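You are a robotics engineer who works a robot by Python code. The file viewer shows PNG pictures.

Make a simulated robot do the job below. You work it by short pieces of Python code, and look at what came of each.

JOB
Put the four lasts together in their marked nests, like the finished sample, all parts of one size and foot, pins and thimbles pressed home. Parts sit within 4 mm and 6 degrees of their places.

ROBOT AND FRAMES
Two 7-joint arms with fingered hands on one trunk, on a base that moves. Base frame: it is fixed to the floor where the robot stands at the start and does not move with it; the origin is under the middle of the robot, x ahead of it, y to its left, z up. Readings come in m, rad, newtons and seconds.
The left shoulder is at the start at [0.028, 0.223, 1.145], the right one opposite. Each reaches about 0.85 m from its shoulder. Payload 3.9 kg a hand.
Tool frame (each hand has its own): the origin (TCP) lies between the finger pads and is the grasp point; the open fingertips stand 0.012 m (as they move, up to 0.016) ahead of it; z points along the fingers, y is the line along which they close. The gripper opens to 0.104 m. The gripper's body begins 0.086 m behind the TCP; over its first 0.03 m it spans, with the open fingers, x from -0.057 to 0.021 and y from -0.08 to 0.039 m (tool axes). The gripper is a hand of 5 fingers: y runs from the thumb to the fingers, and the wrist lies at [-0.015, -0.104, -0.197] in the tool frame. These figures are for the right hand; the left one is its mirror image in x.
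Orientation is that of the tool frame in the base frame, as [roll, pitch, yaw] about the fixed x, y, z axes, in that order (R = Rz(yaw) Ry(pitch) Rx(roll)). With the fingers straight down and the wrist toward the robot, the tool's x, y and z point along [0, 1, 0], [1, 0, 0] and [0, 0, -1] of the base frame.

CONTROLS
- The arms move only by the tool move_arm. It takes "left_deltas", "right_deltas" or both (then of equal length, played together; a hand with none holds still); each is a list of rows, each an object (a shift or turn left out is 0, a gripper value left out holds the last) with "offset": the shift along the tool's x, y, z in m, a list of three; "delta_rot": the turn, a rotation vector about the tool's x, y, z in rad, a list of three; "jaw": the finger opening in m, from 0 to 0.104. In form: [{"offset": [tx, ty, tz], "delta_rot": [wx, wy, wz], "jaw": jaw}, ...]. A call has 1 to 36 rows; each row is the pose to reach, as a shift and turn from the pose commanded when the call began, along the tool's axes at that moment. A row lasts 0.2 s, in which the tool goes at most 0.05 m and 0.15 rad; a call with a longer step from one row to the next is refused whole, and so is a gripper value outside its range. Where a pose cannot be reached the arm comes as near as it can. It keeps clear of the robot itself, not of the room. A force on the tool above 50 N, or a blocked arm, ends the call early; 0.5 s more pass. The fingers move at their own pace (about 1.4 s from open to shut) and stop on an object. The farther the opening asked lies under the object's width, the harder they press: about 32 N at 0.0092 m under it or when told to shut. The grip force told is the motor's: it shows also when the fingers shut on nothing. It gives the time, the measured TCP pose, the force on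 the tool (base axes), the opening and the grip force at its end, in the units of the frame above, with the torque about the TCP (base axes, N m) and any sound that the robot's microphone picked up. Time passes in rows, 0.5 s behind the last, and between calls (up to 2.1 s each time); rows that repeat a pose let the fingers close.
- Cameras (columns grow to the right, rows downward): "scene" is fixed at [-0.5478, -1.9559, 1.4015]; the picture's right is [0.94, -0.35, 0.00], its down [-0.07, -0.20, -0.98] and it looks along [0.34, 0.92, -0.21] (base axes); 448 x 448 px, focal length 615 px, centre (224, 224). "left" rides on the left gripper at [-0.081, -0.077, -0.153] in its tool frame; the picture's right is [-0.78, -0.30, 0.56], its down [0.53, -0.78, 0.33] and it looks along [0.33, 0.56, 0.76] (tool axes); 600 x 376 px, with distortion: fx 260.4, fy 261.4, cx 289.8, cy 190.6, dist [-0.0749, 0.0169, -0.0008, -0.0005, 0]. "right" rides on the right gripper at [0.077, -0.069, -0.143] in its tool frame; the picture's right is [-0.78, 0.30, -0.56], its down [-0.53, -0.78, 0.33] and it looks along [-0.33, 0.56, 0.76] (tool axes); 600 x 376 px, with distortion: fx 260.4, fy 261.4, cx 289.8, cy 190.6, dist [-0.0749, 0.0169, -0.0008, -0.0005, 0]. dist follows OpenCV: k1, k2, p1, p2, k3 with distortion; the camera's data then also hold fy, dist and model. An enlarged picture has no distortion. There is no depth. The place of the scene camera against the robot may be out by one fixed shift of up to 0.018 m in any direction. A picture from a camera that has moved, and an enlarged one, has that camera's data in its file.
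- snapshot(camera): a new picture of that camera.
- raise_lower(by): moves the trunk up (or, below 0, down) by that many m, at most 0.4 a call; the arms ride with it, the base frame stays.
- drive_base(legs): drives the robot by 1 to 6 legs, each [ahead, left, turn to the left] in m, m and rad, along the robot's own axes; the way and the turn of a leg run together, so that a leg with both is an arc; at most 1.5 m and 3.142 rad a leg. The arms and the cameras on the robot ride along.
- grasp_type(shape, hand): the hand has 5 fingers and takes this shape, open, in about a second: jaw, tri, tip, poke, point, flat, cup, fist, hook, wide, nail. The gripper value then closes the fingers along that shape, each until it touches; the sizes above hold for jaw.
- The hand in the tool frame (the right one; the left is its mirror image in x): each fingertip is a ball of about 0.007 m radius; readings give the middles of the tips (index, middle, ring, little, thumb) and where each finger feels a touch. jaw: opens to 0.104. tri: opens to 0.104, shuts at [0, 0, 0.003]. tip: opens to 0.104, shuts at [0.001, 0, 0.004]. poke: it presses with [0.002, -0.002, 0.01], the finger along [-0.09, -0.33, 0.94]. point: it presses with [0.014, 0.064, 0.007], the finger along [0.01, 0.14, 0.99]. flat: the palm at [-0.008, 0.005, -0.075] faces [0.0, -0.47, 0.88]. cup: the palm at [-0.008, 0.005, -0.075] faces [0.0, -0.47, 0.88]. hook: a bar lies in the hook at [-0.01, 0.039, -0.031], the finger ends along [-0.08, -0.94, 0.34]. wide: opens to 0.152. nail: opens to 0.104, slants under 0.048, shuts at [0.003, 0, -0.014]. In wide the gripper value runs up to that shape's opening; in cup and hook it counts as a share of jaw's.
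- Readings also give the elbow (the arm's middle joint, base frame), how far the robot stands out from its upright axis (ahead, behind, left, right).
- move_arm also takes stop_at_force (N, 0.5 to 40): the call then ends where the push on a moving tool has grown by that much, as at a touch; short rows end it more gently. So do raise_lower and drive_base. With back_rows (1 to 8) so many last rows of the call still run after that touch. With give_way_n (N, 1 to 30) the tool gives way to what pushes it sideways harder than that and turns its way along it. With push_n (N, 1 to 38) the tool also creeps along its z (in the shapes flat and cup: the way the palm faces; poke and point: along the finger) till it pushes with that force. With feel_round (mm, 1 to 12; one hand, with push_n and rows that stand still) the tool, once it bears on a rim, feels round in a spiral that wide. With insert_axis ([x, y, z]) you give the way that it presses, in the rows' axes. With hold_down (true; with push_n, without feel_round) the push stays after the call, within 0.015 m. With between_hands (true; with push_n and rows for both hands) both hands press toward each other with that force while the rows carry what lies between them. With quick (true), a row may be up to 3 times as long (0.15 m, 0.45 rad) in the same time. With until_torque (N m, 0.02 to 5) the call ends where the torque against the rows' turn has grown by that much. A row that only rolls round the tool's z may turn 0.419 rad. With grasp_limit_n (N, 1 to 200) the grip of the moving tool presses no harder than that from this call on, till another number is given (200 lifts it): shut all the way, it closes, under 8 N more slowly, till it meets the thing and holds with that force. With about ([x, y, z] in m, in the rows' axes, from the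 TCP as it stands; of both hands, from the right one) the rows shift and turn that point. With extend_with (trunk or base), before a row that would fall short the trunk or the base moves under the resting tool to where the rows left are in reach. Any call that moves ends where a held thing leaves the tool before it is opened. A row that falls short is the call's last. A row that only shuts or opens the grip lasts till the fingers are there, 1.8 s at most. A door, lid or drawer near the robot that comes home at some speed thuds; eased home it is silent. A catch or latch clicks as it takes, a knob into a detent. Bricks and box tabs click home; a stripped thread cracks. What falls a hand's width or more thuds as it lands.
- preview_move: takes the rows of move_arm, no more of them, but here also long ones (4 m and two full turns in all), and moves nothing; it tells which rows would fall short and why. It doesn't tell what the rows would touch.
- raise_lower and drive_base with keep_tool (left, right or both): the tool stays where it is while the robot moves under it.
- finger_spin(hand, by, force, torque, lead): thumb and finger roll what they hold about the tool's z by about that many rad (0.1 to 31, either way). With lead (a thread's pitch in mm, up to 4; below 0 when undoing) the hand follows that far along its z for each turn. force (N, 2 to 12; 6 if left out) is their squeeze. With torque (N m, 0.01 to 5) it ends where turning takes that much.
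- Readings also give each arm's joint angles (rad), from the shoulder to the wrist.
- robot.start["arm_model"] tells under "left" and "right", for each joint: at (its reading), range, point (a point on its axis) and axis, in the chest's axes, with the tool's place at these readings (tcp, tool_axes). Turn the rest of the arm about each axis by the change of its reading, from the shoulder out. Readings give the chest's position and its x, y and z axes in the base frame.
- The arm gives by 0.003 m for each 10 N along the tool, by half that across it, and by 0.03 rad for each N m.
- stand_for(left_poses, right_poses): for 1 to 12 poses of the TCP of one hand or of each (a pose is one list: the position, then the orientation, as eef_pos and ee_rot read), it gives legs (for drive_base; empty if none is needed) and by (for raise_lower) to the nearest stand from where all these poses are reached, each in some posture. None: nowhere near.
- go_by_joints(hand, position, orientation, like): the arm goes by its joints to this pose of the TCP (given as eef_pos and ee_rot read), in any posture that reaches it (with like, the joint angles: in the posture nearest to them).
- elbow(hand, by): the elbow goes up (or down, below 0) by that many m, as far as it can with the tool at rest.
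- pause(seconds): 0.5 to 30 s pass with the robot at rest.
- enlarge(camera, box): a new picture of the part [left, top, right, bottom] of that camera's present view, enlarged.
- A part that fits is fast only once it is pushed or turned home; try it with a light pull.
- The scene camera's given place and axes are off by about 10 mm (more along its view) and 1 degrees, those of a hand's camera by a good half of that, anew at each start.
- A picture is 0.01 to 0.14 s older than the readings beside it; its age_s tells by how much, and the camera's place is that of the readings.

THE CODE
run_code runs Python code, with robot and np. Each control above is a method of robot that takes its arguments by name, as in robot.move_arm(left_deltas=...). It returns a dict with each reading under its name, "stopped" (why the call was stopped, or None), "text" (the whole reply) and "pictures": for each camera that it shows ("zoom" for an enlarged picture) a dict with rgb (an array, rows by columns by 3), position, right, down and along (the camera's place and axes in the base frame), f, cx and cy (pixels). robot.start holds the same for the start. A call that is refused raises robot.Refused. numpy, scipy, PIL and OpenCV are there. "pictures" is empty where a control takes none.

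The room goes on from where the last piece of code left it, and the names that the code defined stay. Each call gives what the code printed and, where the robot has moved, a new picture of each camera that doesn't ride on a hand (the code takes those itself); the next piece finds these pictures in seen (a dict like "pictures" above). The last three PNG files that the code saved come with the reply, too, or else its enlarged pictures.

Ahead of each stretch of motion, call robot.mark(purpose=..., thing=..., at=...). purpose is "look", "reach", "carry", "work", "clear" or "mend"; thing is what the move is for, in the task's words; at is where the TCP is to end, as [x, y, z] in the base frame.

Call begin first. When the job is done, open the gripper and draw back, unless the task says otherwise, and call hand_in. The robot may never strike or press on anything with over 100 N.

Request:
begin()

```text
The code runs in /workdir/runs/start0.
clock: 0.0
left_eef_pos: [0.4109, 0.3225, 0.9974]
left_ee_rot: [-3.14, 0.0, 1.571]
left_wrist_force: [-0.6, -0.3, -0.3]
left_wrist_torque: [0.0, -0.01, 0.01]
left_grip_width: 0.1036
left_gripper_force: 0.1
left_shape: jaw
left_fingertips: [[-0.0061, 0.0577, 0.0032], [0.0116, 0.0595, 0.0045], [0.0279, 0.0604, 0.0], [0.043, 0.0571, -0.0193], [-0.0001, -0.0589, 0.0015]]
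left_joint angles: [0.632, 1.075, -0.15, 2.267, 1.045, -1.717, 0.677]
left_elbow: [0.1305, 0.51, 1.0231]
right_eef_pos: [0.4856, -0.1316, 1.0833]
right_ee_rot: [-3.14, 0.001, 1.57]
right_wrist_force: [0.4, 0.0, -0.2]
right_wrist_torque: [0.02, -0.01, -0.03]
right_grip_width: 0.1036
right_gripper_force: 0.0
right_shape: jaw
right_fingertips: [[0.0062, 0.0581, 0.0031], [-0.0105, 0.0592, 0.0042], [-0.028, 0.0597, 0.0], [-0.043, 0.0574, -0.0196], [0.0003, -0.0586, 0.0021]]
right_joint angles: [1.639, 0.66, -1.114, 1.955, -2.023, 1.773, -2.009]
right_elbow: [0.2988, -0.4118, 1.155]
trunk travel left (down, up): [-0.261, 0.13]
robot x, y, heading: [0.0013, -0.0002, -0.0]
stands out: [0.562, 0.388, 0.591, 0.483]
chest position: [-0.0101, 0.0016, 1.1466]
chest axes: [[0.998, -0.0001, -0.0631], [0.0, 1.0, -0.0008], [0.0631, 0.0008, 0.998]]
at 0 s; pictures: scene
```

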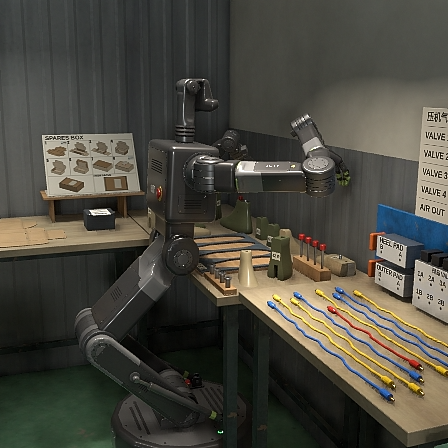

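```python
from PIL import Image
import json
print(robot.start.keys())
print({k:(v if k!='rgb' else v.shape) for k,v in robot.start['pictures']['scene'].items()})
def save(p,name,scale=1):
    im=Image.fromarray(np.asarray(p['rgb']).astype(np.uint8))
    if scale!=1: im=im.resize((int(im.width*scale),int(im.height*scale)),Image.LANCZOS)
    im.save(name)
L0=robot.snapshot(camera='left'); R0=robot.snapshot(camera='right')
print(L0['text'])
print({k:(v if k!='rgb' else v.shape) for k,v in L0['pictures']['left'].items()})
save(L0['pictures']['left'],'l0.png',2); save(R0['pictures']['right'],'r0.png',2)
z=robot.enlarge(camera='scene',box=[180,180,370,320]); save(z['pictures']['zoom'],'z0.png')
print(z['text'])
print(robot.start['arm_model'])
```

```text
dict_keys(['stopped', 'text', 'clock', 'left_eef_pos', 'left_ee_rot', 'left_wrist_force', 'left_wrist_torque', 'left_grip_width', 'left_gripper_force', 'left_shape', 'left_fingertips', 'left_joint angles', 'left_elbow', 'right_eef_pos', 'right_ee_rot', 'right_wrist_force', 'right_wrist_torque', 'right_grip_width', 'right_gripper_force', 'right_shape', 'right_fingertips', 'right_joint angles', 'right_elbow', 'trunk travel left (down, up)', 'robot x, y, heading', 'stands out', 'chest position', 'chest axes', 'pictures', 'arm_model'])
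{'position': array([-0.5478, -1.9559,  1.4015]), 'right': array([ 0.9368, -0.3499,  0.    ]), 'down': array([-0.075 , -0.2007, -0.9768]), 'along': array([ 0.3417,  0.9151, -0.2143]), 'f': 615.4, 'cx': 224.0, 'cy': 224.0, 'age_s': 0.034, 'rgb': (448, 448, 3)}
taken
{'position': array([0.3337, 0.2399, 1.1506]), 'right': array([-0.297 , -0.7774, -0.5545]), 'down': array([-0.7773,  0.5341, -0.3324]), 'along': array([ 0.5546,  0.3323, -0.7629]), 'f': 260.4, 'cx': 289.8, 'cy': 190.6, 'fy': 261.4, 'dist': array([-0.0749,  0.0169, -0.0008, -0.0005,  0.    ]), 'model': 'radial', 'age_s': 0.046, 'rgb': (376, 600, 3)}
2.36 times; it has an f, cx and cy of its own
{'left': {'at': [0.63181, 1.07582, -0.1508, 2.26753, 1.0458, -1.71671, 0.67701], 'range': [[-1.15192, 2.96706], [-0.40143, 2.56563], [-2.56563, 2.56563], [0.03491, 2.51327], [-2.86234, 2.86234], [-2.00713, 2.00713], [-3.00197, 3.00197]], 'point': [[0.0389, 0.1526, 0.0007], [0.0389, 0.2221, 0.0008], [0.0665, 0.3086, -0.0368], [0.1484, 0.5091, -0.1149], [0.2115, 0.4617, -0.0554], [0.3125, 0.3342, 0.0704], [0.3483, 0.3342, 0.0286]], 'axis': [[0.0001, -1.0, -0.0008], [0.8064, -0.0004, 0.5913], [-0.2808, -0.8803, 0.3823], [0.3934, -0.4689, -0.7908], [-0.4913, 0.6199, -0.6119], [-0.4753, -0.7795, -0.4081], [-0.6507, -0.0007, 0.7593]], 'slides': [False, False, False, False, False, False, False], 'tcp': [0.4291, 0.3194, -0.1199], 'tool_axes': [[-0.0006, 1.0, 0.0005], [0.998, 0.0005, 0.0628], [0.0628, 0.0005, -0.998]]}, 'right': {'at': [1.63817, 0.66043, -1.11352, 1.95512, -2.02284, 1.77256, -2.00975], 'range': [[-1.15192, 2.96706], [-0.40143, 2.56563], [-2.56563, 2.56563], [0.03491, 2.51327], [-2.86234, 2.86234], [-2.00713, 2.00713], [-3.00197, 3.00197]], 'point': [[0.0389, -0.1545, 0.0004], [0.0389, -0.224, 0.0004], [0.1164, -0.2843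, 0.0056], [0.3074, -0.4108, 0.0274], [0.3439, -0.3311, 0.073], [0.3821, -0.1488, 0.1601], [0.4179, -0.1488, 0.1184]], 'axis': [[0.0001, -1.0, -0.0008], [0.0682, 0.0008, -0.9977], [0.7879, -0.6135, 0.0533], [-0.3314, -0.3494, 0.8764], [0.1858, 0.8865, 0.4237], [-0.6873, 0.4254, -0.5887], [0.6507, 0.0005, -0.7593]], 'slides': [False, False, False, False, False, False, False], 'tcp': [0.4987, -0.1337, -0.0301], 'tool_axes': [[0.0001, 1.0, 0.0007], [0.998, -0.0001, 0.0627], [0.0627, 0.0007, -0.998]]}}
at 0 s; pictures: l0.png, r0.png, z0.png
```

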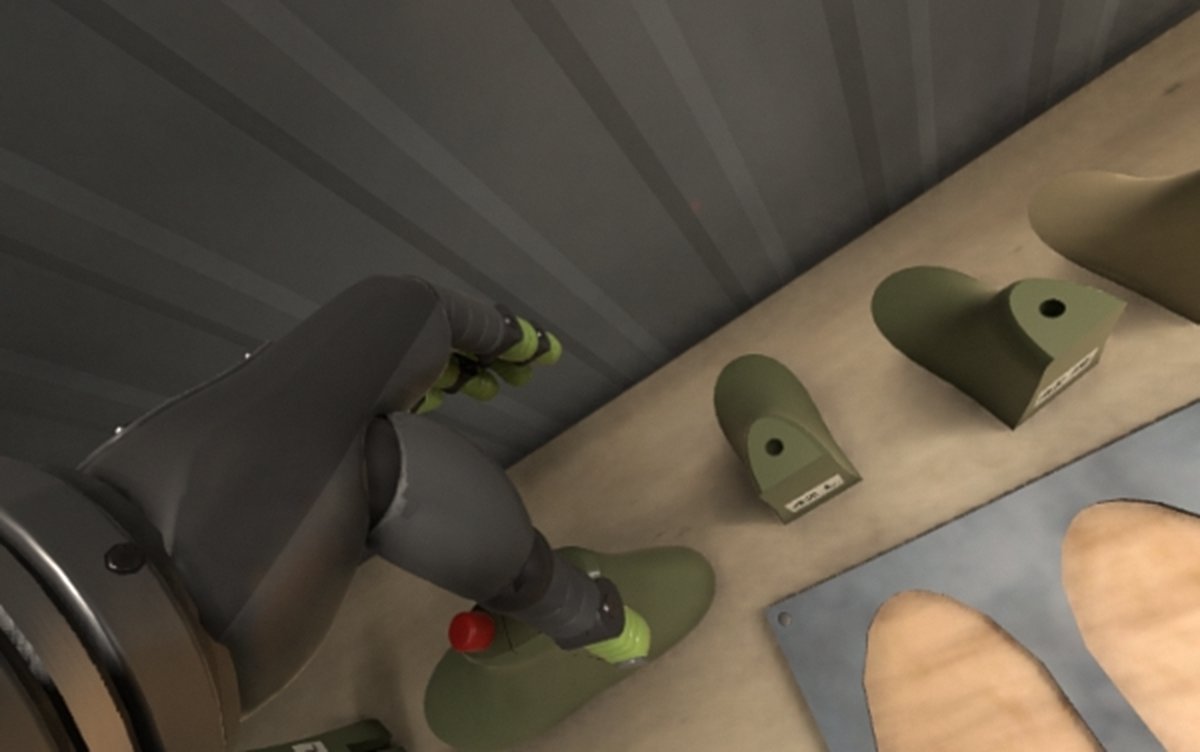

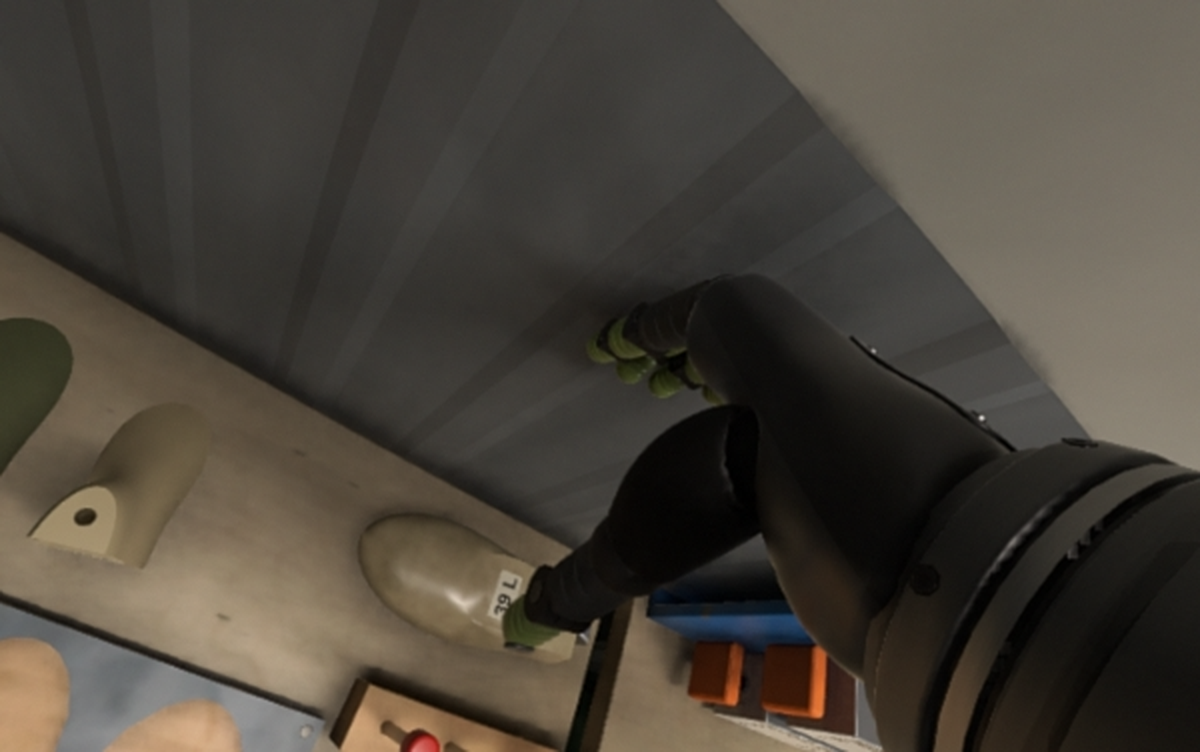

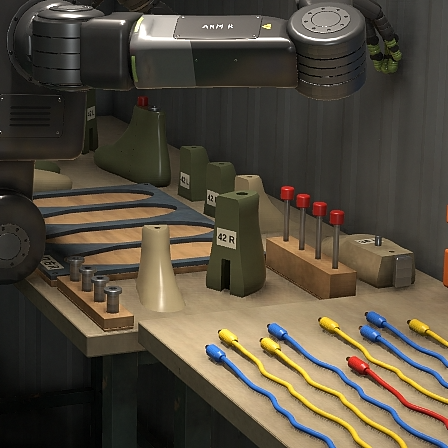

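```python
def zoom(cam,box,name,scale=1):
    z=robot.enlarge(camera=cam,box=box); p=z['pictures']['zoom']; save(p,name,scale); return p
za=zoom('scene',[190,230,270,310],'za.png',2)
zb=zoom('scene',[260,220,340,300],'zb.png',2)
zc=zoom('scene',[205,185,285,265],'zc.png',2)
```

```text
at 0 s; pictures: za.png, zb.png, zc.png
```

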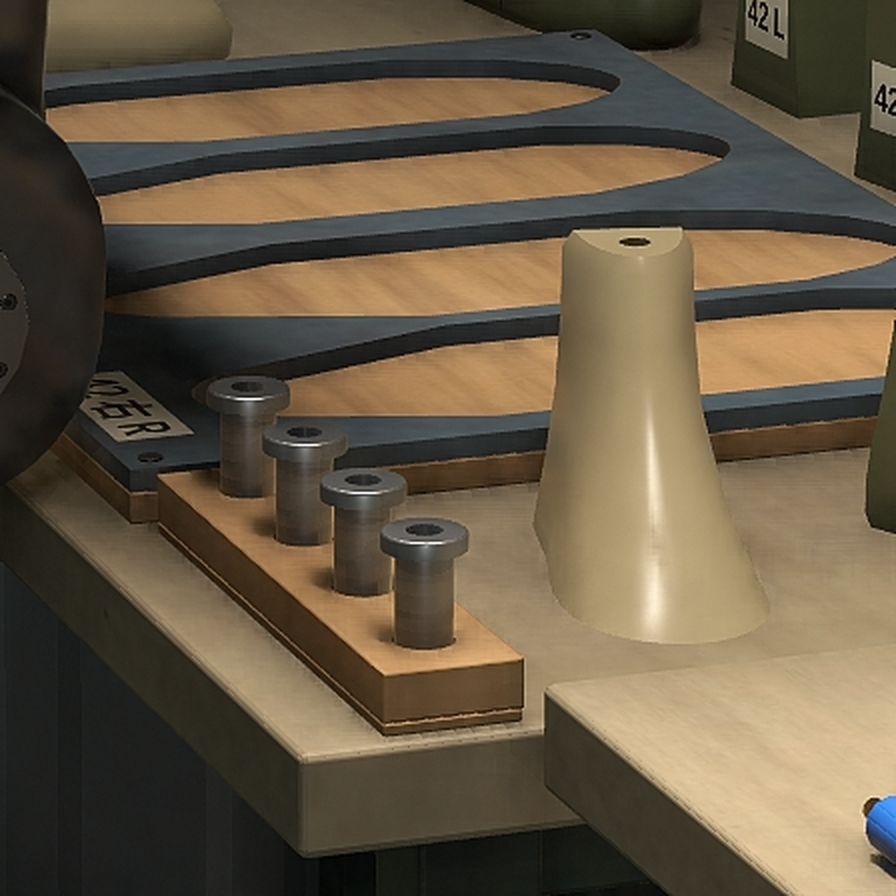

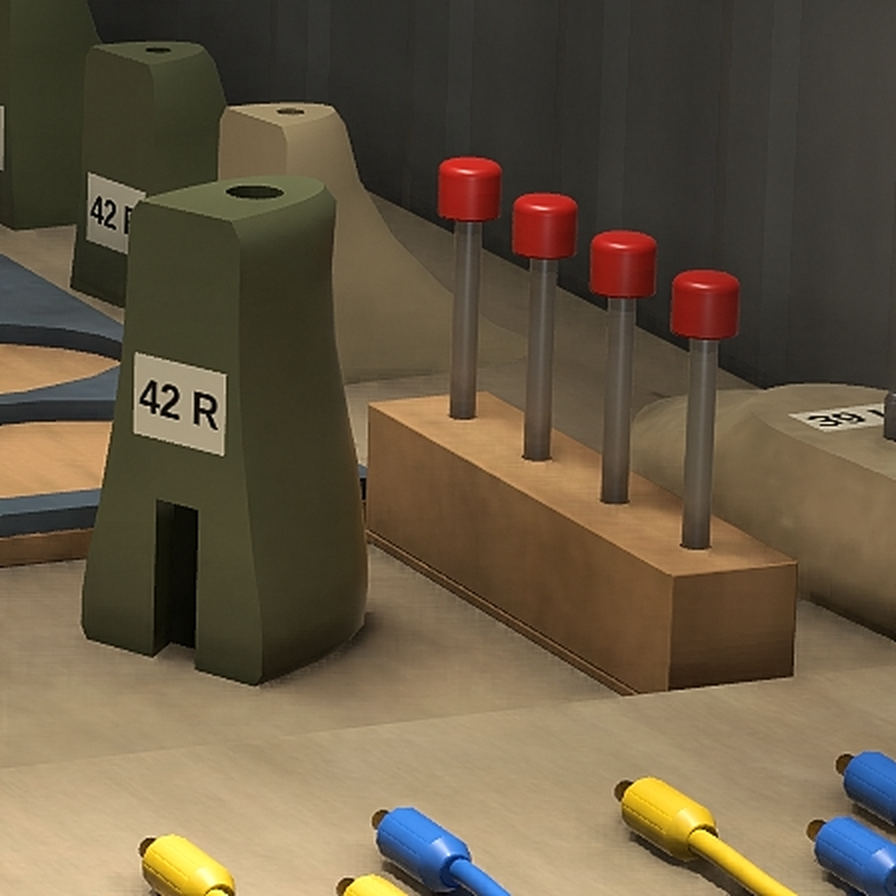

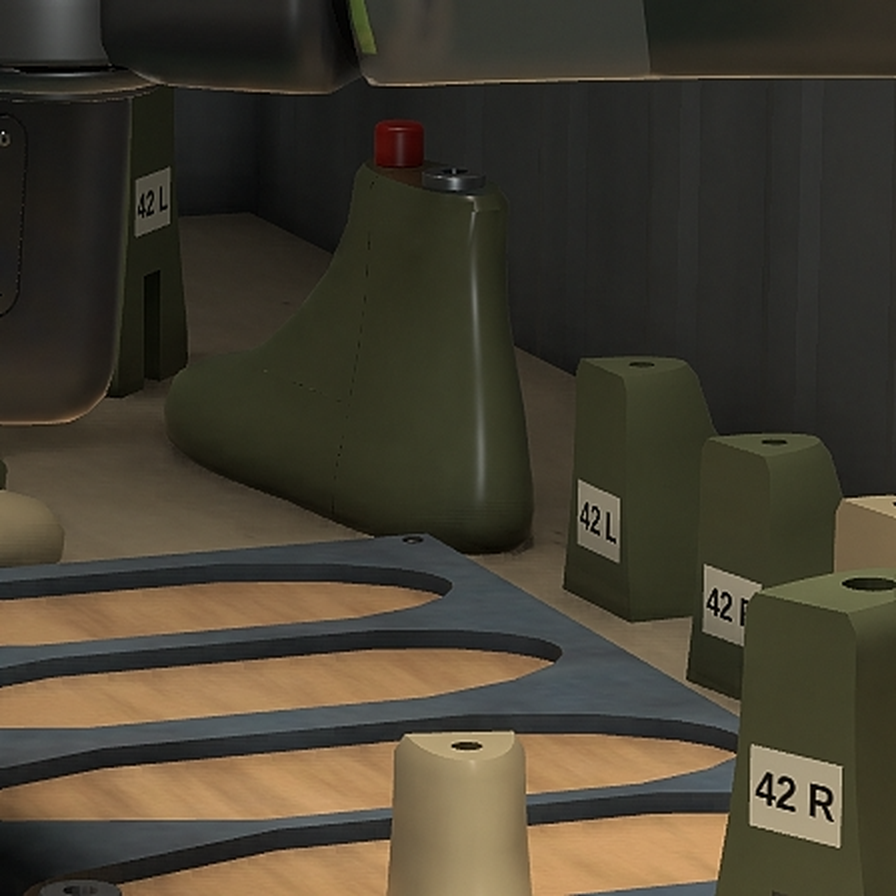

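```python
a=zoom('left',[190,240,390,376],'za.png',1.5)
b=zoom('left',[340,80,600,280],'zb.png',1.5)
c=zoom('right',[150,230,350,376],'zc.png',1.5)
print({k:(v if k!='rgb' else v.shape) for k,v in a.items()})
```

```text
{'position': array([0.3337, 0.2399, 1.1506]), 'right': array([-0.297 , -0.7774, -0.5545]), 'down': array([-0.7773,  0.5341, -0.3324]), 'along': array([ 0.5546,  0.3323, -0.7629]), 'f': 678.4, 'cx': 298.9, 'cy': -128.8, 'age_s': 0.046, 'rgb': (377, 600, 3)}
at 0 s; pictures: za.png, zb.png, zc.png
```

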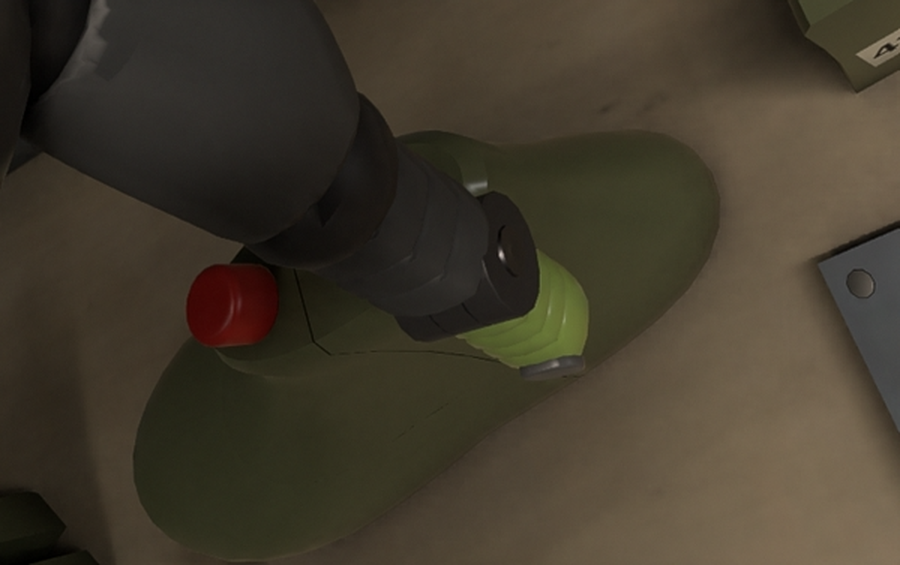

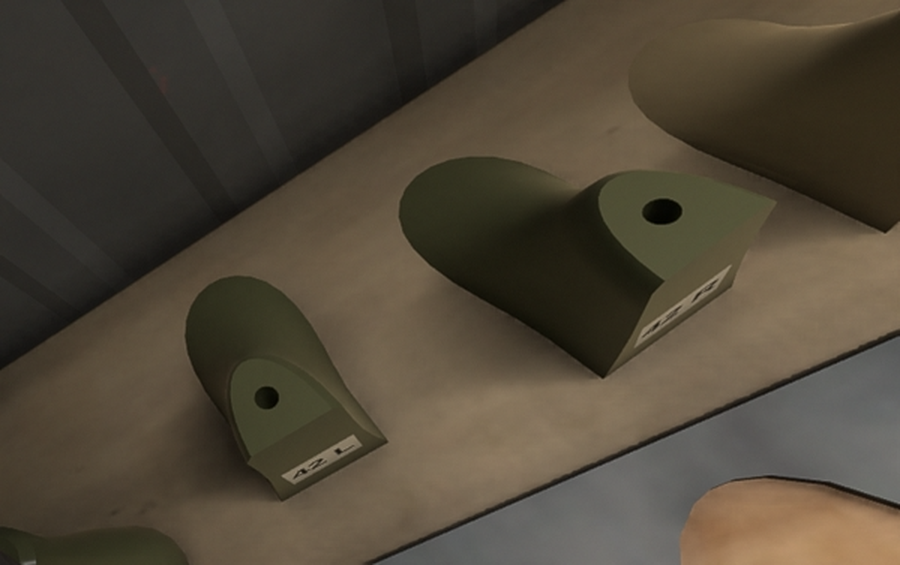

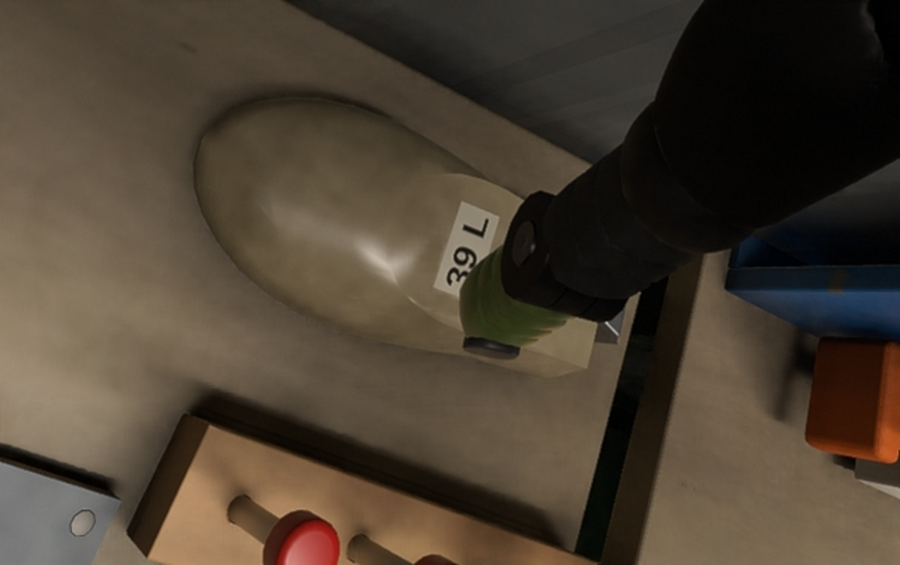

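```python
a=zoom('scene',[130,180,250,300],'za.png',2)
b=zoom('scene',[300,230,375,305],'zb.png',2)
c=zoom('scene',[0,110,150,260],'zc.png',2)
```

```text
at 0 s; pictures: za.png, zb.png, zc.png
```

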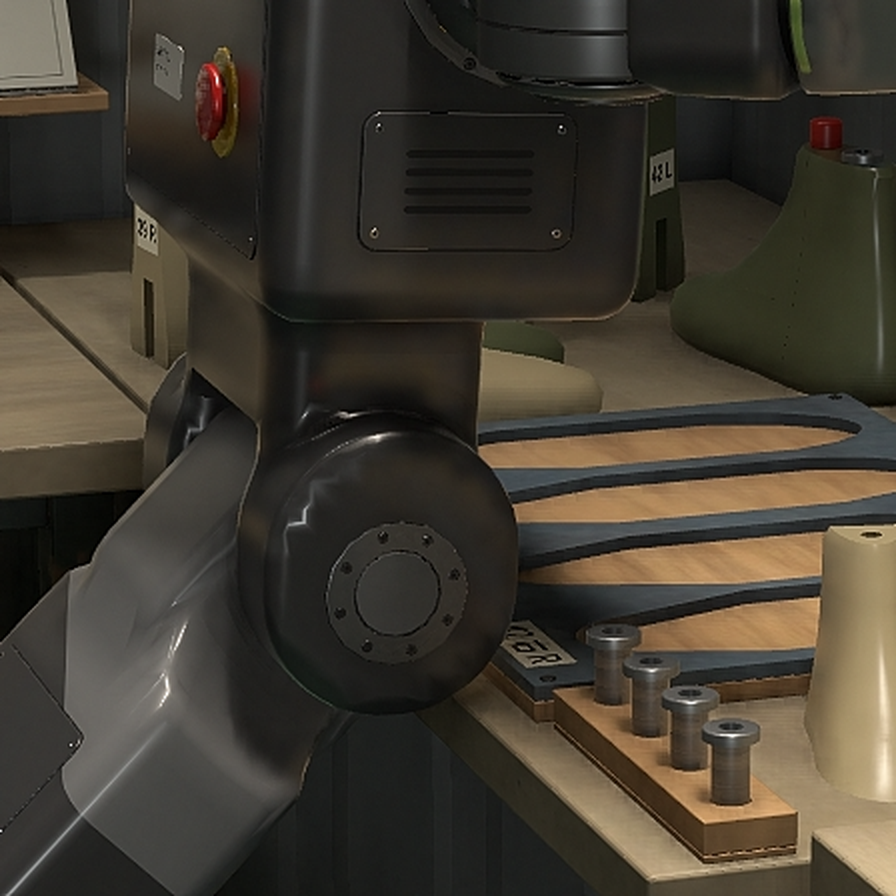

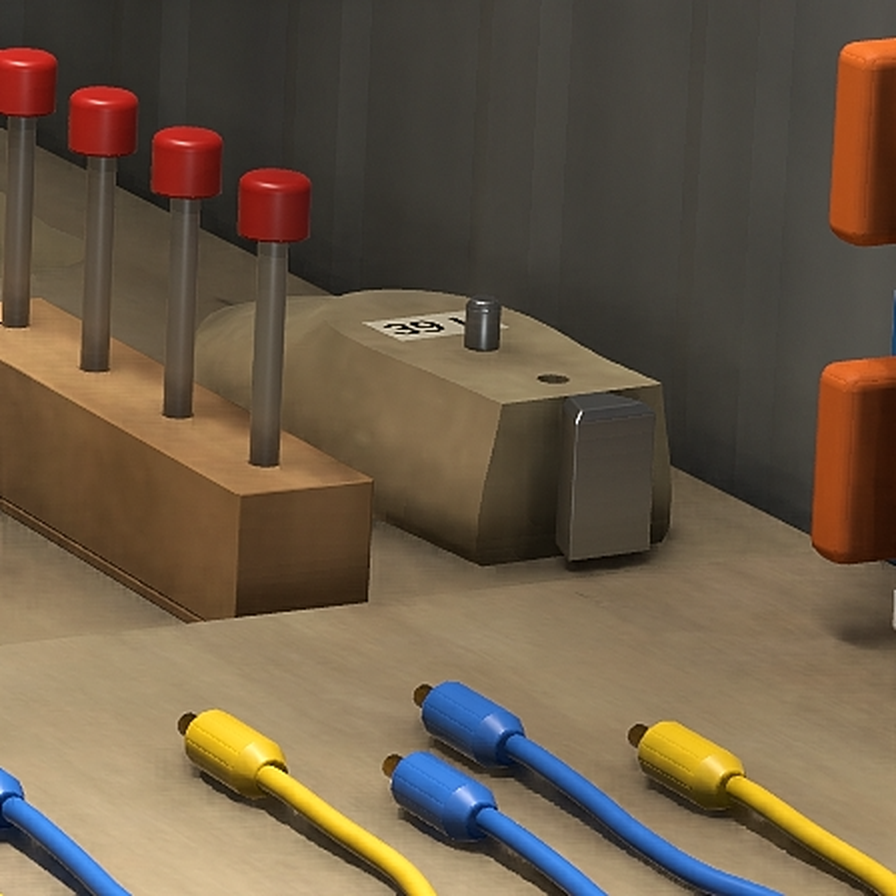

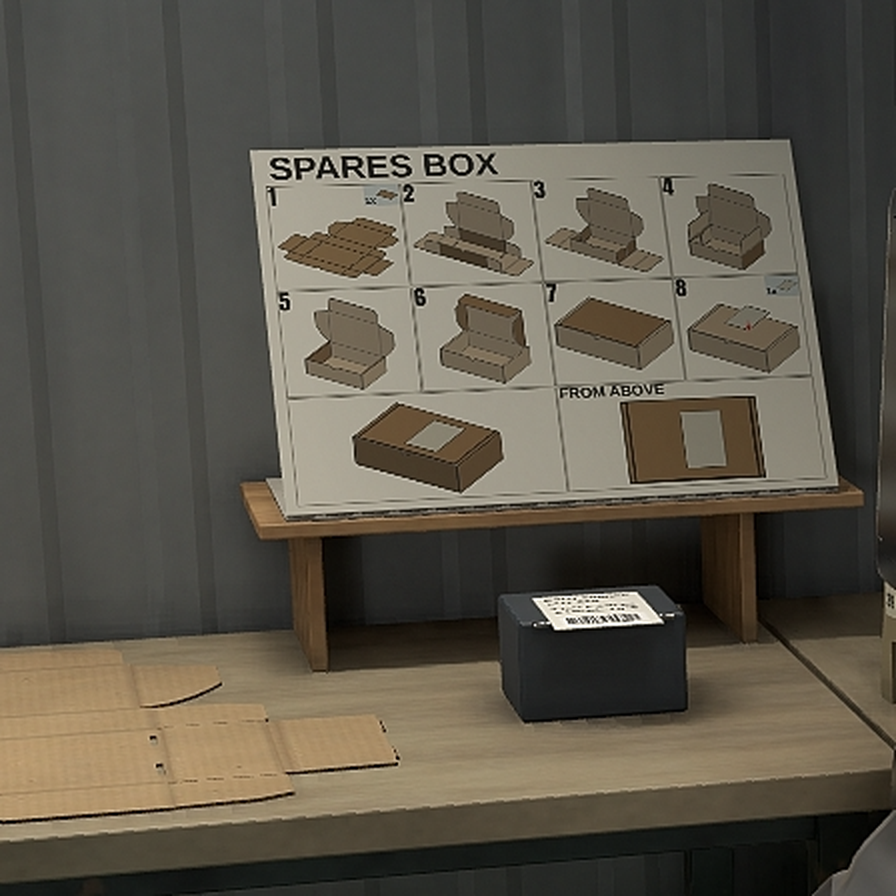

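```python
import cv2
from scipy.spatial.transform import Rotation as Rot
np.set_printoptions(precision=4,suppress=True,linewidth=160)
def camR(p): return np.array([p['right'],p['down'],p['along']],float).T
def Kof(p): return np.array([[p['f'],0,p['cx']],[0,p.get('fy',p['f']),p['cy']],[0,0,1.]])
def ray(p,uv):
    uv=np.array(uv,float)
    if 'dist' in p and p['dist'] is not None:
        n=cv2.undistortPointsIter(uv.reshape(1,1,2),Kof(p),np.array(p['dist'],float),None,None,(cv2.TERM_CRITERIA_COUNT|cv2.TERM_CRITERIA_EPS,50,1e-9)).ravel()
    else: n=np.array([(uv[0]-p['cx'])/p['f'],(uv[1]-p['cy'])/p.get('fy',p['f'])])
    d=camR(p)@np.array([n[0],n[1],1.]); return np.array(p['position'],float),d/np.linalg.norm(d)
def onz(p,uv,z):
    o,d=ray(p,uv); return o+d*(z-o[2])/d[2]
def proj(p,X):
    X=np.atleast_2d(np.array(X,float)); c=(X-np.array(p['position']))@camR(p)
    x=c[:,0]/c[:,2]; y=c[:,1]/c[:,2]
    if 'dist' in p and p['dist'] is not None:
        k1,k2,p1,p2,k3=p['dist']; r2=x*x+y*y; g=1+k1*r2+k2*r2*r2+k3*r2**3
        x,y=x*g+2*p1*x*y+p2*(r2+2*x*x), y*g+p1*(r2+2*y*y)+2*p2*x*y
    return np.stack([p['f']*x+p['cx'],p.get('fy',p['f'])*y+p['cy']],1)
def tri(obs):
    A=np.zeros((3,3));b=np.zeros(3);rs=[]
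    for p,uv in obs:
        o,d=ray(p,uv);M=np.eye(3)-np.outer(d,d);A+=M;b+=M@o;rs.append((o,M))
    X=np.linalg.solve(A,b); return X,[float(np.round(np.linalg.norm(M@(X-o)),4)) for o,M in rs]
S=robot.start['pictures']['scene']; l0=L0['pictures']['left']; r0=R0['pictures']['right']
def sz(box,uv,n=896): return (box[0]+uv[0]*(box[2]-box[0])/n, box[1]+uv[1]*(box[3]-box[1])/n)
bc=[205,185,285,265]; bb=[260,220,340,300]; ba=[190,230,270,310]
print('bolt FL',tri([(S,sz(bc,(412,540))),(l0,(392,309.5))]))
print('42L block hole',tri([(S,sz(bc,(641,365))),(l0,(387,223.5))]))
print('42R block hole',tri([(S,sz(bc,(774,441))),(l0,(526,154))]))
print('39 block hole',tri([(S,sz(bb,(290,111))),(r0,(42.5,258.5))]))
print('sample pin',tri([(S,sz(bc,(399,123))),(l0,(233,316))]))
print('pin1 top',tri([(S,sz(bb,(470,163))),(r0,(211,372))]))
print('42L block base corner',tri([(S,sz(bc,(630,620))),(l0,(430,239.5))]))
print('42L block base corner2',tri([(S,sz(bc,(565,588))),(l0,(392.5,261))]))
```

```text
bolt FL (array([0.3642, 0.3114, 0.8275]), [0.0113, 0.0113])
42L block hole (array([0.4326, 0.2632, 0.8934]), [0.012, 0.012])
42R block hole (array([0.4247, 0.1319, 0.8918]), [0.0116, 0.0116])
39 block hole (array([0.4282, 0.0159, 0.8994]), [0.0012, 0.0012])
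sample pin (array([0.3995, 0.4133, 0.9636]), [0.0112, 0.0112])
pin1 top (array([ 0.3934, -0.1749,  0.9271]), [0.0013, 0.0013])
42L block base corner (array([0.4181, 0.2375, 0.8073]), [0.0118, 0.0118])
42L block base corner2 (array([0.4152, 0.2889, 0.8084]), [0.0115, 0.0115])
at 0 s; pictures: none, as the robot has not moved
```

```python
zt=0.812
for n,b,uv,z in [('bench FR corner',ba,(303,760),zt),('board near right',ba,(133,470),zt+0.016),('thimble1',ba,(247,386),zt+.04),('thimble4',ba,(424,530),zt+.04),('block39 hole',ba,(634,241),zt+.085),('heel42R corner',bb,(260,684),zt),('heel42R corner',bb,(85,637),zt),('pinrack',bb,(795,677),zt)]:
    print(n,onz(S,sz(b,uv),z))
b2=[130,180,250,300]
for n,uv in [('39R heel',(165,367)),('42L heel',(660,297)),('beige fore',(600,412)),('green fore',(563,362)),('far corner',(735,180)),('seam',(150,400)),('seam2',(0,270))]:
    print(n,onz(S,sz(b2,uv),zt))
print('wall',onz(l0,(255,234),zt),onz(l0,(598,6),zt),onz(r0,(0,117),zt),onz(r0,(280,272),zt))
def ortho(p,z,xr=(-0.05,0.62),yr=(-0.45,0.95),res=0.001):
    xs=np.arange(xr[1],xr[0],-res); ys=np.arange(yr[1],yr[0],-res)
    Y,X=np.meshgrid(ys,xs); P=np.stack([X.ravel(),Y.ravel(),np.full(X.size,z)],1)
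    uv=proj(p,P); c=(P-np.array(p['position']))@camR(p)
    bad=(c[:,2]<0.02)|((c[:,0]**2+c[:,1]**2)/np.maximum(c[:,2],1e-6)**2>3.2); uv[bad]=-10
    return cv2.remap(np.asarray(p['rgb']).astype(np.uint8),uv[:,0].reshape(X.shape).astype(np.float32),uv[:,1].reshape(X.shape).astype(np.float32),cv2.INTER_CUBIC)
Image.fromarray(np.maximum(ortho(l0,zt),0)).save('o1.png');Image.fromarray(ortho(r0,zt)).save('o2.png')
dn=[np.pi,0,np.pi/2]
print(robot.stand_for(left_poses=[[0.15,0.25,0.95]+dn,[0.15,0.0,0.95]+dn,[0.43,0.26,0.9]+dn],right_poses=[[0.15,-0.1,0.95]+dn,[0.15,0.1,0.95]+dn,[0.43,-0.26,0.9]+dn]))
```

```text
bench FR corner [ 0.025  -0.3646  0.812 ]
board near right [ 0.0489 -0.1549  0.828 ]
thimble1 [ 0.0807 -0.1632  0.852 ]
thimble4 [ 0.0792 -0.3098  0.852 ]
block39 hole [ 0.1812 -0.209   0.897 ]
heel42R corner [ 0.2737 -0.2876  0.812 ]
heel42R corner [ 0.2461 -0.2301  0.812 ]
pinrack [ 0.4176 -0.3345  0.812 ]
39R heel [0.0659 0.5727 0.812 ]
42L heel [0.3997 0.6556 0.812 ]
beige fore [0.2641 0.3793 0.812 ]
green fore [0.2851 0.5048 0.812 ]
far corner [0.5842 1.0092 0.812 ]
seam [0.0379 0.4947 0.812 ]
seam2 [0.035  0.8801 0.812 ]
wall [0.5453 0.4791 0.812 ] [ 0.5462 -0.0595  0.812 ] [0.5535 0.1834 0.812 ] [ 0.5581 -0.2739  0.812 ]
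{'stopped': None, 'text': 'legs: [[-0.15, -0.075, 0.0]]\nby: 0.1', 'legs': [[-0.15, -0.075, 0.0]], 'by': 0.1, 'pictures': {}}
at 0 s; pictures: scene, o1.png, o2.png
```

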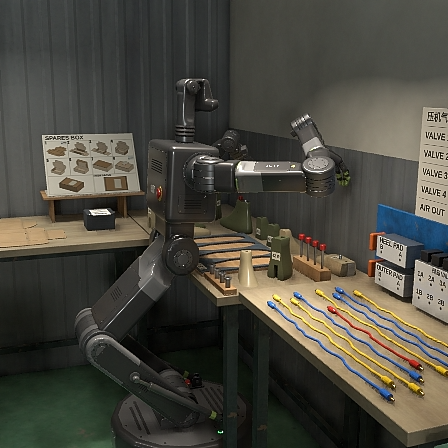

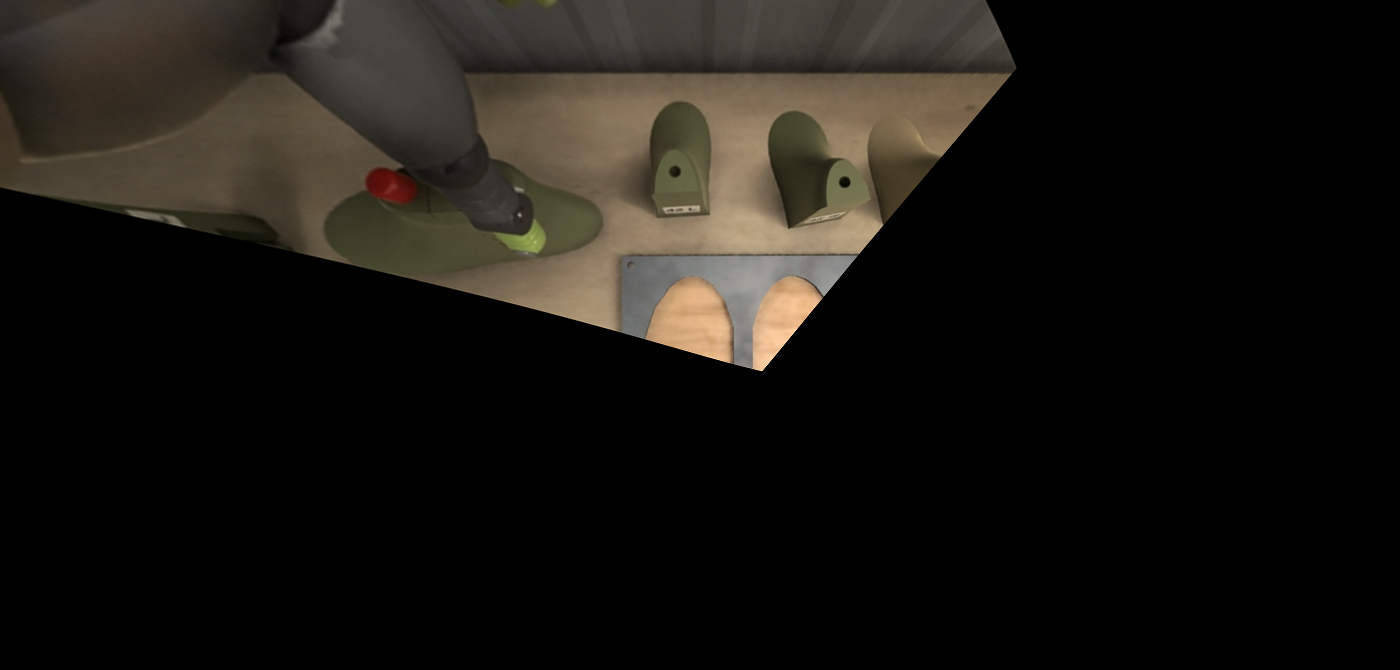

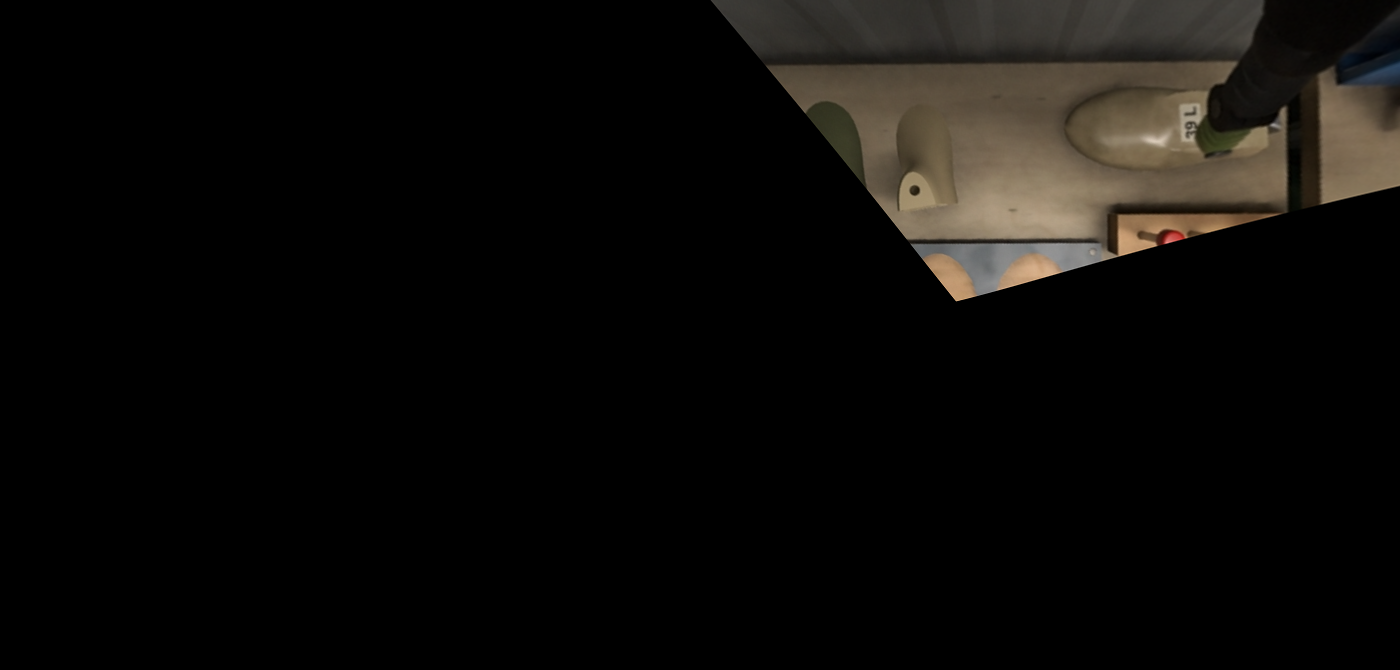

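```python
from scipy.optimize import least_squares
AM=robot.start['arm_model']
def fk(h,q,ret=False):
    m=AM[h]; R=np.eye(3); t=np.zeros(3); pts=[]; axs=[]
    for i in range(7):
        a=np.array(m['axis'][i]);a=a/np.linalg.norm(a);p=np.array(m['point'][i])
        pts.append(R@p+t); axs.append(R@a)
        Ri=Rot.from_rotvec(a*(q[i]-m['at'][i])).as_matrix(); ti=p-Ri@p
        t=R@ti+t; R=R@Ri
    P=R@np.array(m['tcp'])+t; RR=R@np.array(m['tool_axes']).T
    return (P,RR,np.array(pts),np.array(axs)) if ret else (P,RR)
CR=np.array(robot.start['chest axes']).T; CP=np.array(robot.start['chest position'])
for h in ['left','right']:
    P,R=fk(h,robot.start[h+'_joint angles']); print(CP+CR@P, (CR@R).round(2).tolist())
def Rdown(yaw,tilt=0,side=0):
    # yaw: heading of tool y (thumb->fingers) in base; tilt: about tool x; side: about tool y
    y=np.array([np.cos(yaw),np.sin(yaw),0]); z=np.array([0,0,-1.]); x=np.cross(y,z)
    return np.array([x,y,z]).T@Rot.from_rotvec([tilt,0,0]).as_matrix()@Rot.from_rotvec([0,side,0]).as_matrix()
def ik(h,P,R,cp,q0,cr=CR,iters=60):
    Pc=cr.T@(np.array(P)-cp); Rc=cr.T@R; rng=np.array(AM[h]['range']); q=np.array(q0,float).copy()
    mid=rng.mean(1); half=(rng[:,1]-rng[:,0])/2
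    for it in range(iters):
        p,r,pts,axs=fk(h,q,True)
        e=np.r_[Pc-p,0.3*Rot.from_matrix(Rc@r.T).as_rotvec()]
        J=np.r_[np.cross(axs,p-pts).T,0.3*axs.T]
        Jp=J.T@np.linalg.inv(J@J.T+1e-4*np.eye(6))
        u=(q-mid)/half; g=-0.3*u**5/half if it<iters-10 else 0*u
        dq=Jp@e+(np.eye(7)-Jp@J)@g
        dq*=min(1,0.3/max(1e-9,np.abs(dq).max())); q=np.clip(q+dq,rng[:,0]+0.02,rng[:,1]-0.02)
    p,r,pts,axs=fk(h,q,True); e=np.r_[Pc-p,0.3*Rot.from_matrix(Rc@r.T).as_rotvec()]
    return q,np.linalg.norm(e),np.minimum(q-rng[:,0],rng[:,1]-q).min(),cp+cr@pts[3]
qL=np.array(robot.start['left_joint angles']); qR=np.array(robot.start['right_joint angles'])
import time
t=time.time()
for bx,dz in [(-0.2,0),(-0.2,0.1),(-0.3,0),(-0.3,0.1)]:
    cp=CP+[bx,0.08,dz]; print('stand',bx,dz)
    for h,q0,tests in [('left',qL,[((0.12,0.25,0.95),0),((0.12,0.0,0.95),0),((0.25,0.25,0.85),-90),((0.25,-0.1,0.85),-90),((0.18,0.25,0.9),-90),((0.43,0.26,0.88),-90),((0.42,0.66,0.93),0),((0.42,0.66,0.93),-90),((0.08,0.58,0.93),0),((0.2,0.45,0.84),-90)]),('right',qR,[((0.08,-0.17,0.85),0),((0.08,-0.31,0.85),0),((0.12,0.25,0.97),0),((0.12,0.25,0.97),45),((0.25,0.25,0.85),90),((0.25,-0.1,0.85),90),((0.18,-0.1,0.9),90),((0.43,0.13,0.88),90),((0.49,-0.25,0.84),0),((0.18,-0.2,0.88),180),((0.18,-0.2,0.88),-20)])]:
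        out=[]
        for P,yw in tests:
            q,e,m,el=ik(h,P,Rdown(np.radians(yw)),cp,q0); out.append('%.2f'%m if e<0.002 else 'X')
        print(' ',h,out)
print(time.time()-t)
```

```text
[0.4109 0.321  0.9998] [[-0.0, 1.0, 0.0], [1.0, 0.0, -0.0], [-0.0, 0.0, -1.0]]
[ 0.4857 -0.1321  1.0854] [[0.0, 1.0, 0.0], [1.0, -0.0, -0.0], [-0.0, 0.0, -1.0]]
stand -0.2 0
  left ['X', '0.36', '0.67', '0.38', '0.51', '0.42', '0.58', 'X', '0.33', '0.55']
  right ['X', '0.07', '0.12', '0.39', 'X', 'X', 'X', 'X', '0.27', '0.25', '0.09']
stand -0.2 0.1
  left ['X', '0.23', '0.76', '0.33', '0.61', 'X', '0.41', 'X', '0.40', '0.63']
  right ['X', 'X', '0.09', '0.38', 'X', 'X', 'X', 'X', '0.15', '0.34', '0.08']
stand -0.3 0
  left ['0.19', '0.45', '0.60', '0.11', '0.61', 'X', 'X', 'X', '0.54', '0.45']
  right ['0.12', '0.31', '0.21', '0.44', 'X', 'X', 'X', 'X', 'X', '0.16', '0.44']
stand -0.3 0.1
  left ['0.25', '0.31', '0.68', 'X', '0.69', 'X', 'X', 'X', '0.61', '0.52']
  right ['0.02', '0.19', '0.19', '0.43', 'X', 'X', 'X', 'X', 'X', '0.23', '0.25']
2.336592435836792
at 0 s; pictures: none, as the robot has not moved
```

```python
import itertools
Pl,Rl=fk('left',qL); M=np.diag([1,-1,1.]); Pm=M@Pl; Rm=M@Rl@np.diag([-1,1,1.])
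best=[]
for s in itertools.product([1,-1],repeat=7):
    p,r=fk('right',qL*s); best.append((np.linalg.norm(p-Pm)+np.linalg.norm(r-Rm),s))
best.sort(); print(best[:3]); sg=np.array(best[0][1]); qRm=qL*sg
for bx,dz in [(-0.15,0),(-0.2,-0.05),(-0.2,0),(-0.2,0.1),(-0.25,0),(-0.3,0)]:
    cp=CP+[bx,0.08,dz]; print('stand',bx,dz)
    for h,q0,tests in [('left',qL,[((0.12,0.25,0.95),0),((0.12,0.0,0.95),0),((0.25,0.25,0.85),-90),((0.25,-0.1,0.85),-90),((0.18,0.25,0.9),-90),((0.43,0.26,0.88),-90),((0.42,0.66,0.93),0),((0.42,0.66,0.93),-90),((0.08,0.58,0.93),0),((0.2,0.45,0.84),-90)]),('right',qRm,[((0.08,-0.17,0.85),45),((0.08,-0.31,0.85),45),((0.12,0.25,0.97),0),((0.12,0.25,0.97),45),((0.25,0.25,0.85),90),((0.25,-0.1,0.85),90),((0.18,-0.1,0.9),90),((0.43,0.13,0.88),90),((0.49,-0.25,0.84),0),((0.18,-0.2,0.88),180),((0.18,-0.2,0.88),-20)])]:
        out=[]
        for P,yw in tests:
            q,e,m,el=ik(h,P,Rdown(np.radians(yw)),cp,q0); out.append('%.2f'%m if e<0.002 else 'X')
        print(' ',h,out)
```

```text
[(np.float64(0.003982205627423747), (1, 1, 1, 1, 1, 1, 1)), (np.float64(0.22664118555888088), (1, -1, -1, 1, -1, 1, -1)), (np.float64(0.5258655579274099), (1, 1, -1, 1, 1, 1, 1))]
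stand -0.15 0
  left ['X', '0.27', '0.62', '0.43', '0.32', '0.53', '0.77', 'X', '0.26', '0.62']
  right ['X', '0.24', '0.06', '0.33', '0.46', '0.63', '0.33', '0.46', '0.85', 'X', 'X']
stand -0.2 -0.05
  left ['X', '0.39', '0.63', '0.39', '0.49', '0.41', '0.57', 'X', '0.33', '0.50']
  right ['X', '0.30', '0.16', '0.40', '0.42', '0.62', '0.50', 'X', '0.83', 'X', '0.06']
stand -0.2 0
  left ['X', '0.36', '0.67', '0.38', '0.51', '0.42', '0.58', 'X', '0.33', '0.55']
  right ['0.02', '0.34', '0.13', '0.40', '0.41', '0.67', '0.51', 'X', '0.90', 'X', '0.09']
stand -0.2 0.1
  left ['X', '0.23', '0.76', '0.33', '0.61', 'X', '0.41', 'X', '0.40', '0.63']
  right ['0.21', '0.50', '0.14', '0.41', '0.36', '0.75', '0.61', 'X', '0.65', 'X', '0.24']
stand -0.25 0
  left ['0.02', '0.44', '0.64', '0.29', '0.64', 'X', 'X', 'X', '0.42', '0.50']
  right ['0.16', '0.46', '0.19', '0.43', '0.33', '0.63', '0.64', 'X', '0.28', 'X', '0.26']
stand -0.3 0
  left ['0.19', '0.45', '0.60', '0.11', '0.61', 'X', 'X', 'X', '0.54', '0.45']
  right ['0.32', '0.59', '0.22', '0.44', '0.17', '0.59', '0.60', 'X', 'X', 'X', '0.44']
at 0 s; pictures: none, as the robot has not moved
```

```python
ST={}
def upd(r):
    global ST
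    if 'left_eef_pos' in r: ST=r
    return r
def brief(r,hs=('left','right')):
    s='t=%.1f stopped=%s'%(r['clock'],r['stopped'])
    for h in hs:
        s+='\n %s pos %s rot %s F %s T %s w %.4f gf %.1f q %s'%(h,np.array(r[h+'_eef_pos']),np.array(r[h+'_ee_rot']),np.array(r[h+'_wrist_force']),np.array(r[h+'_wrist_torque']),r[h+'_grip_width'],r[h+'_gripper_force'],np.array(r[h+'_joint angles']).round(2))
    print(s)
PICS={}
def snap(cam,name):
    p=robot.snapshot(camera=cam)['pictures'][cam]; p=dict(p)
    if cam!='scene':
        p['tcp']=np.array(ST[cam+'_eef_pos']); p['rot']=np.array(ST[cam+'_ee_rot']); p['hand']=cam; p['tips']=np.array(ST[cam+'_fingertips'])
    PICS[name]=p; return p
upd(robot.start)
l0=snap('left','l0'); r0=snap('right','r0')
robot.mark(purpose='reach',thing='working stand at the nests',at=[0.21,0.38,1.05])
r=upd(robot.raise_lower(by=0.05)); brief(r)
r=upd(robot.drive_base(legs=[[-0.2,0.06,0]])); print(r['text'])
l1=snap('left','l1'); r1=snap('right','r1'); save(l1,'a.png',2); save(r1,'b.png',2)
```

```text
t=1.2 stopped=None
 left pos [0.4118 0.3206 1.0481] rot [-3.138  0.     1.571] F [0.  0.2 0.1] T [-0.01  0.02 -0.01] w 0.1036 gf 0.1 q [ 0.66  1.12 -0.26  2.23  1.06 -1.65  0.7 ]
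 right pos [ 0.4855 -0.131   1.1326] rot [-3.138  0.001  1.57 ] F [ 0.4 -0.6  0.4] T [-0.01  0.01  0.02] w 0.1036 gf 0.1 q [ 1.67  0.68 -1.22  1.92 -1.99  1.69 -2.  ]
clock: 3.4
left_eef_pos: [0.212, 0.3799, 1.0478]
left_ee_rot: [-3.14, 0.0, 1.571]
left_wrist_force: [-0.7, 0.3, -0.7]
left_wrist_torque: [0.03, -0.05, 0.01]
left_grip_width: 0.1041
left_gripper_force: 0.0
left_shape: jaw
left_fingertips: [[-0.0061, 0.0577, 0.0032], [0.0116, 0.0595, 0.0045], [0.0279, 0.0604, 0.0], [0.043, 0.0571, -0.0193], [-0.0001, -0.0589, 0.0015]]
left_joint angles: [0.656, 1.122, -0.257, 2.232, 1.056, -1.648, 0.698]
left_elbow: [-0.0786, 0.5765, 1.0895]
right_eef_pos: [0.2863, -0.0717, 1.1363]
right_ee_rot: [3.141, 0.001, 1.57]
right_wrist_force: [0.9, -0.3, 0.8]
right_wrist_torque: [0.03, 0.01, 0.0]
right_grip_width: 0.1037
right_gripper_force: 0.3
right_shape: jaw
right_fingertips: [[0.0062, 0.0581, 0.0031], [-0.0105, 0.0592, 0.0042], [-0.028, 0.0597, 0.0], [-0.043, 0.0574, -0.0196], [0.0003, -0.0586, 0.0021]]
right_joint angles: [1.669, 0.675, -1.215, 1.918, -1.991, 1.693, -2.005]
right_elbow: [0.0867, -0.3534, 1.2232]
trunk travel left (down, up): [-0.312, 0.079]
robot x, y, heading: [-0.1974, 0.0567, 0.001]
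stands out: [0.56, 0.361, 0.597, 0.484]
chest position: [-0.2227, 0.0616, 1.1977]
chest axes: [[0.9997, -0.0001, -0.0239], [0.0, 1.0, -0.0013], [0.0239, 0.0013, 0.9997]]
at 3 s; pictures: scene, a.png, b.png
```

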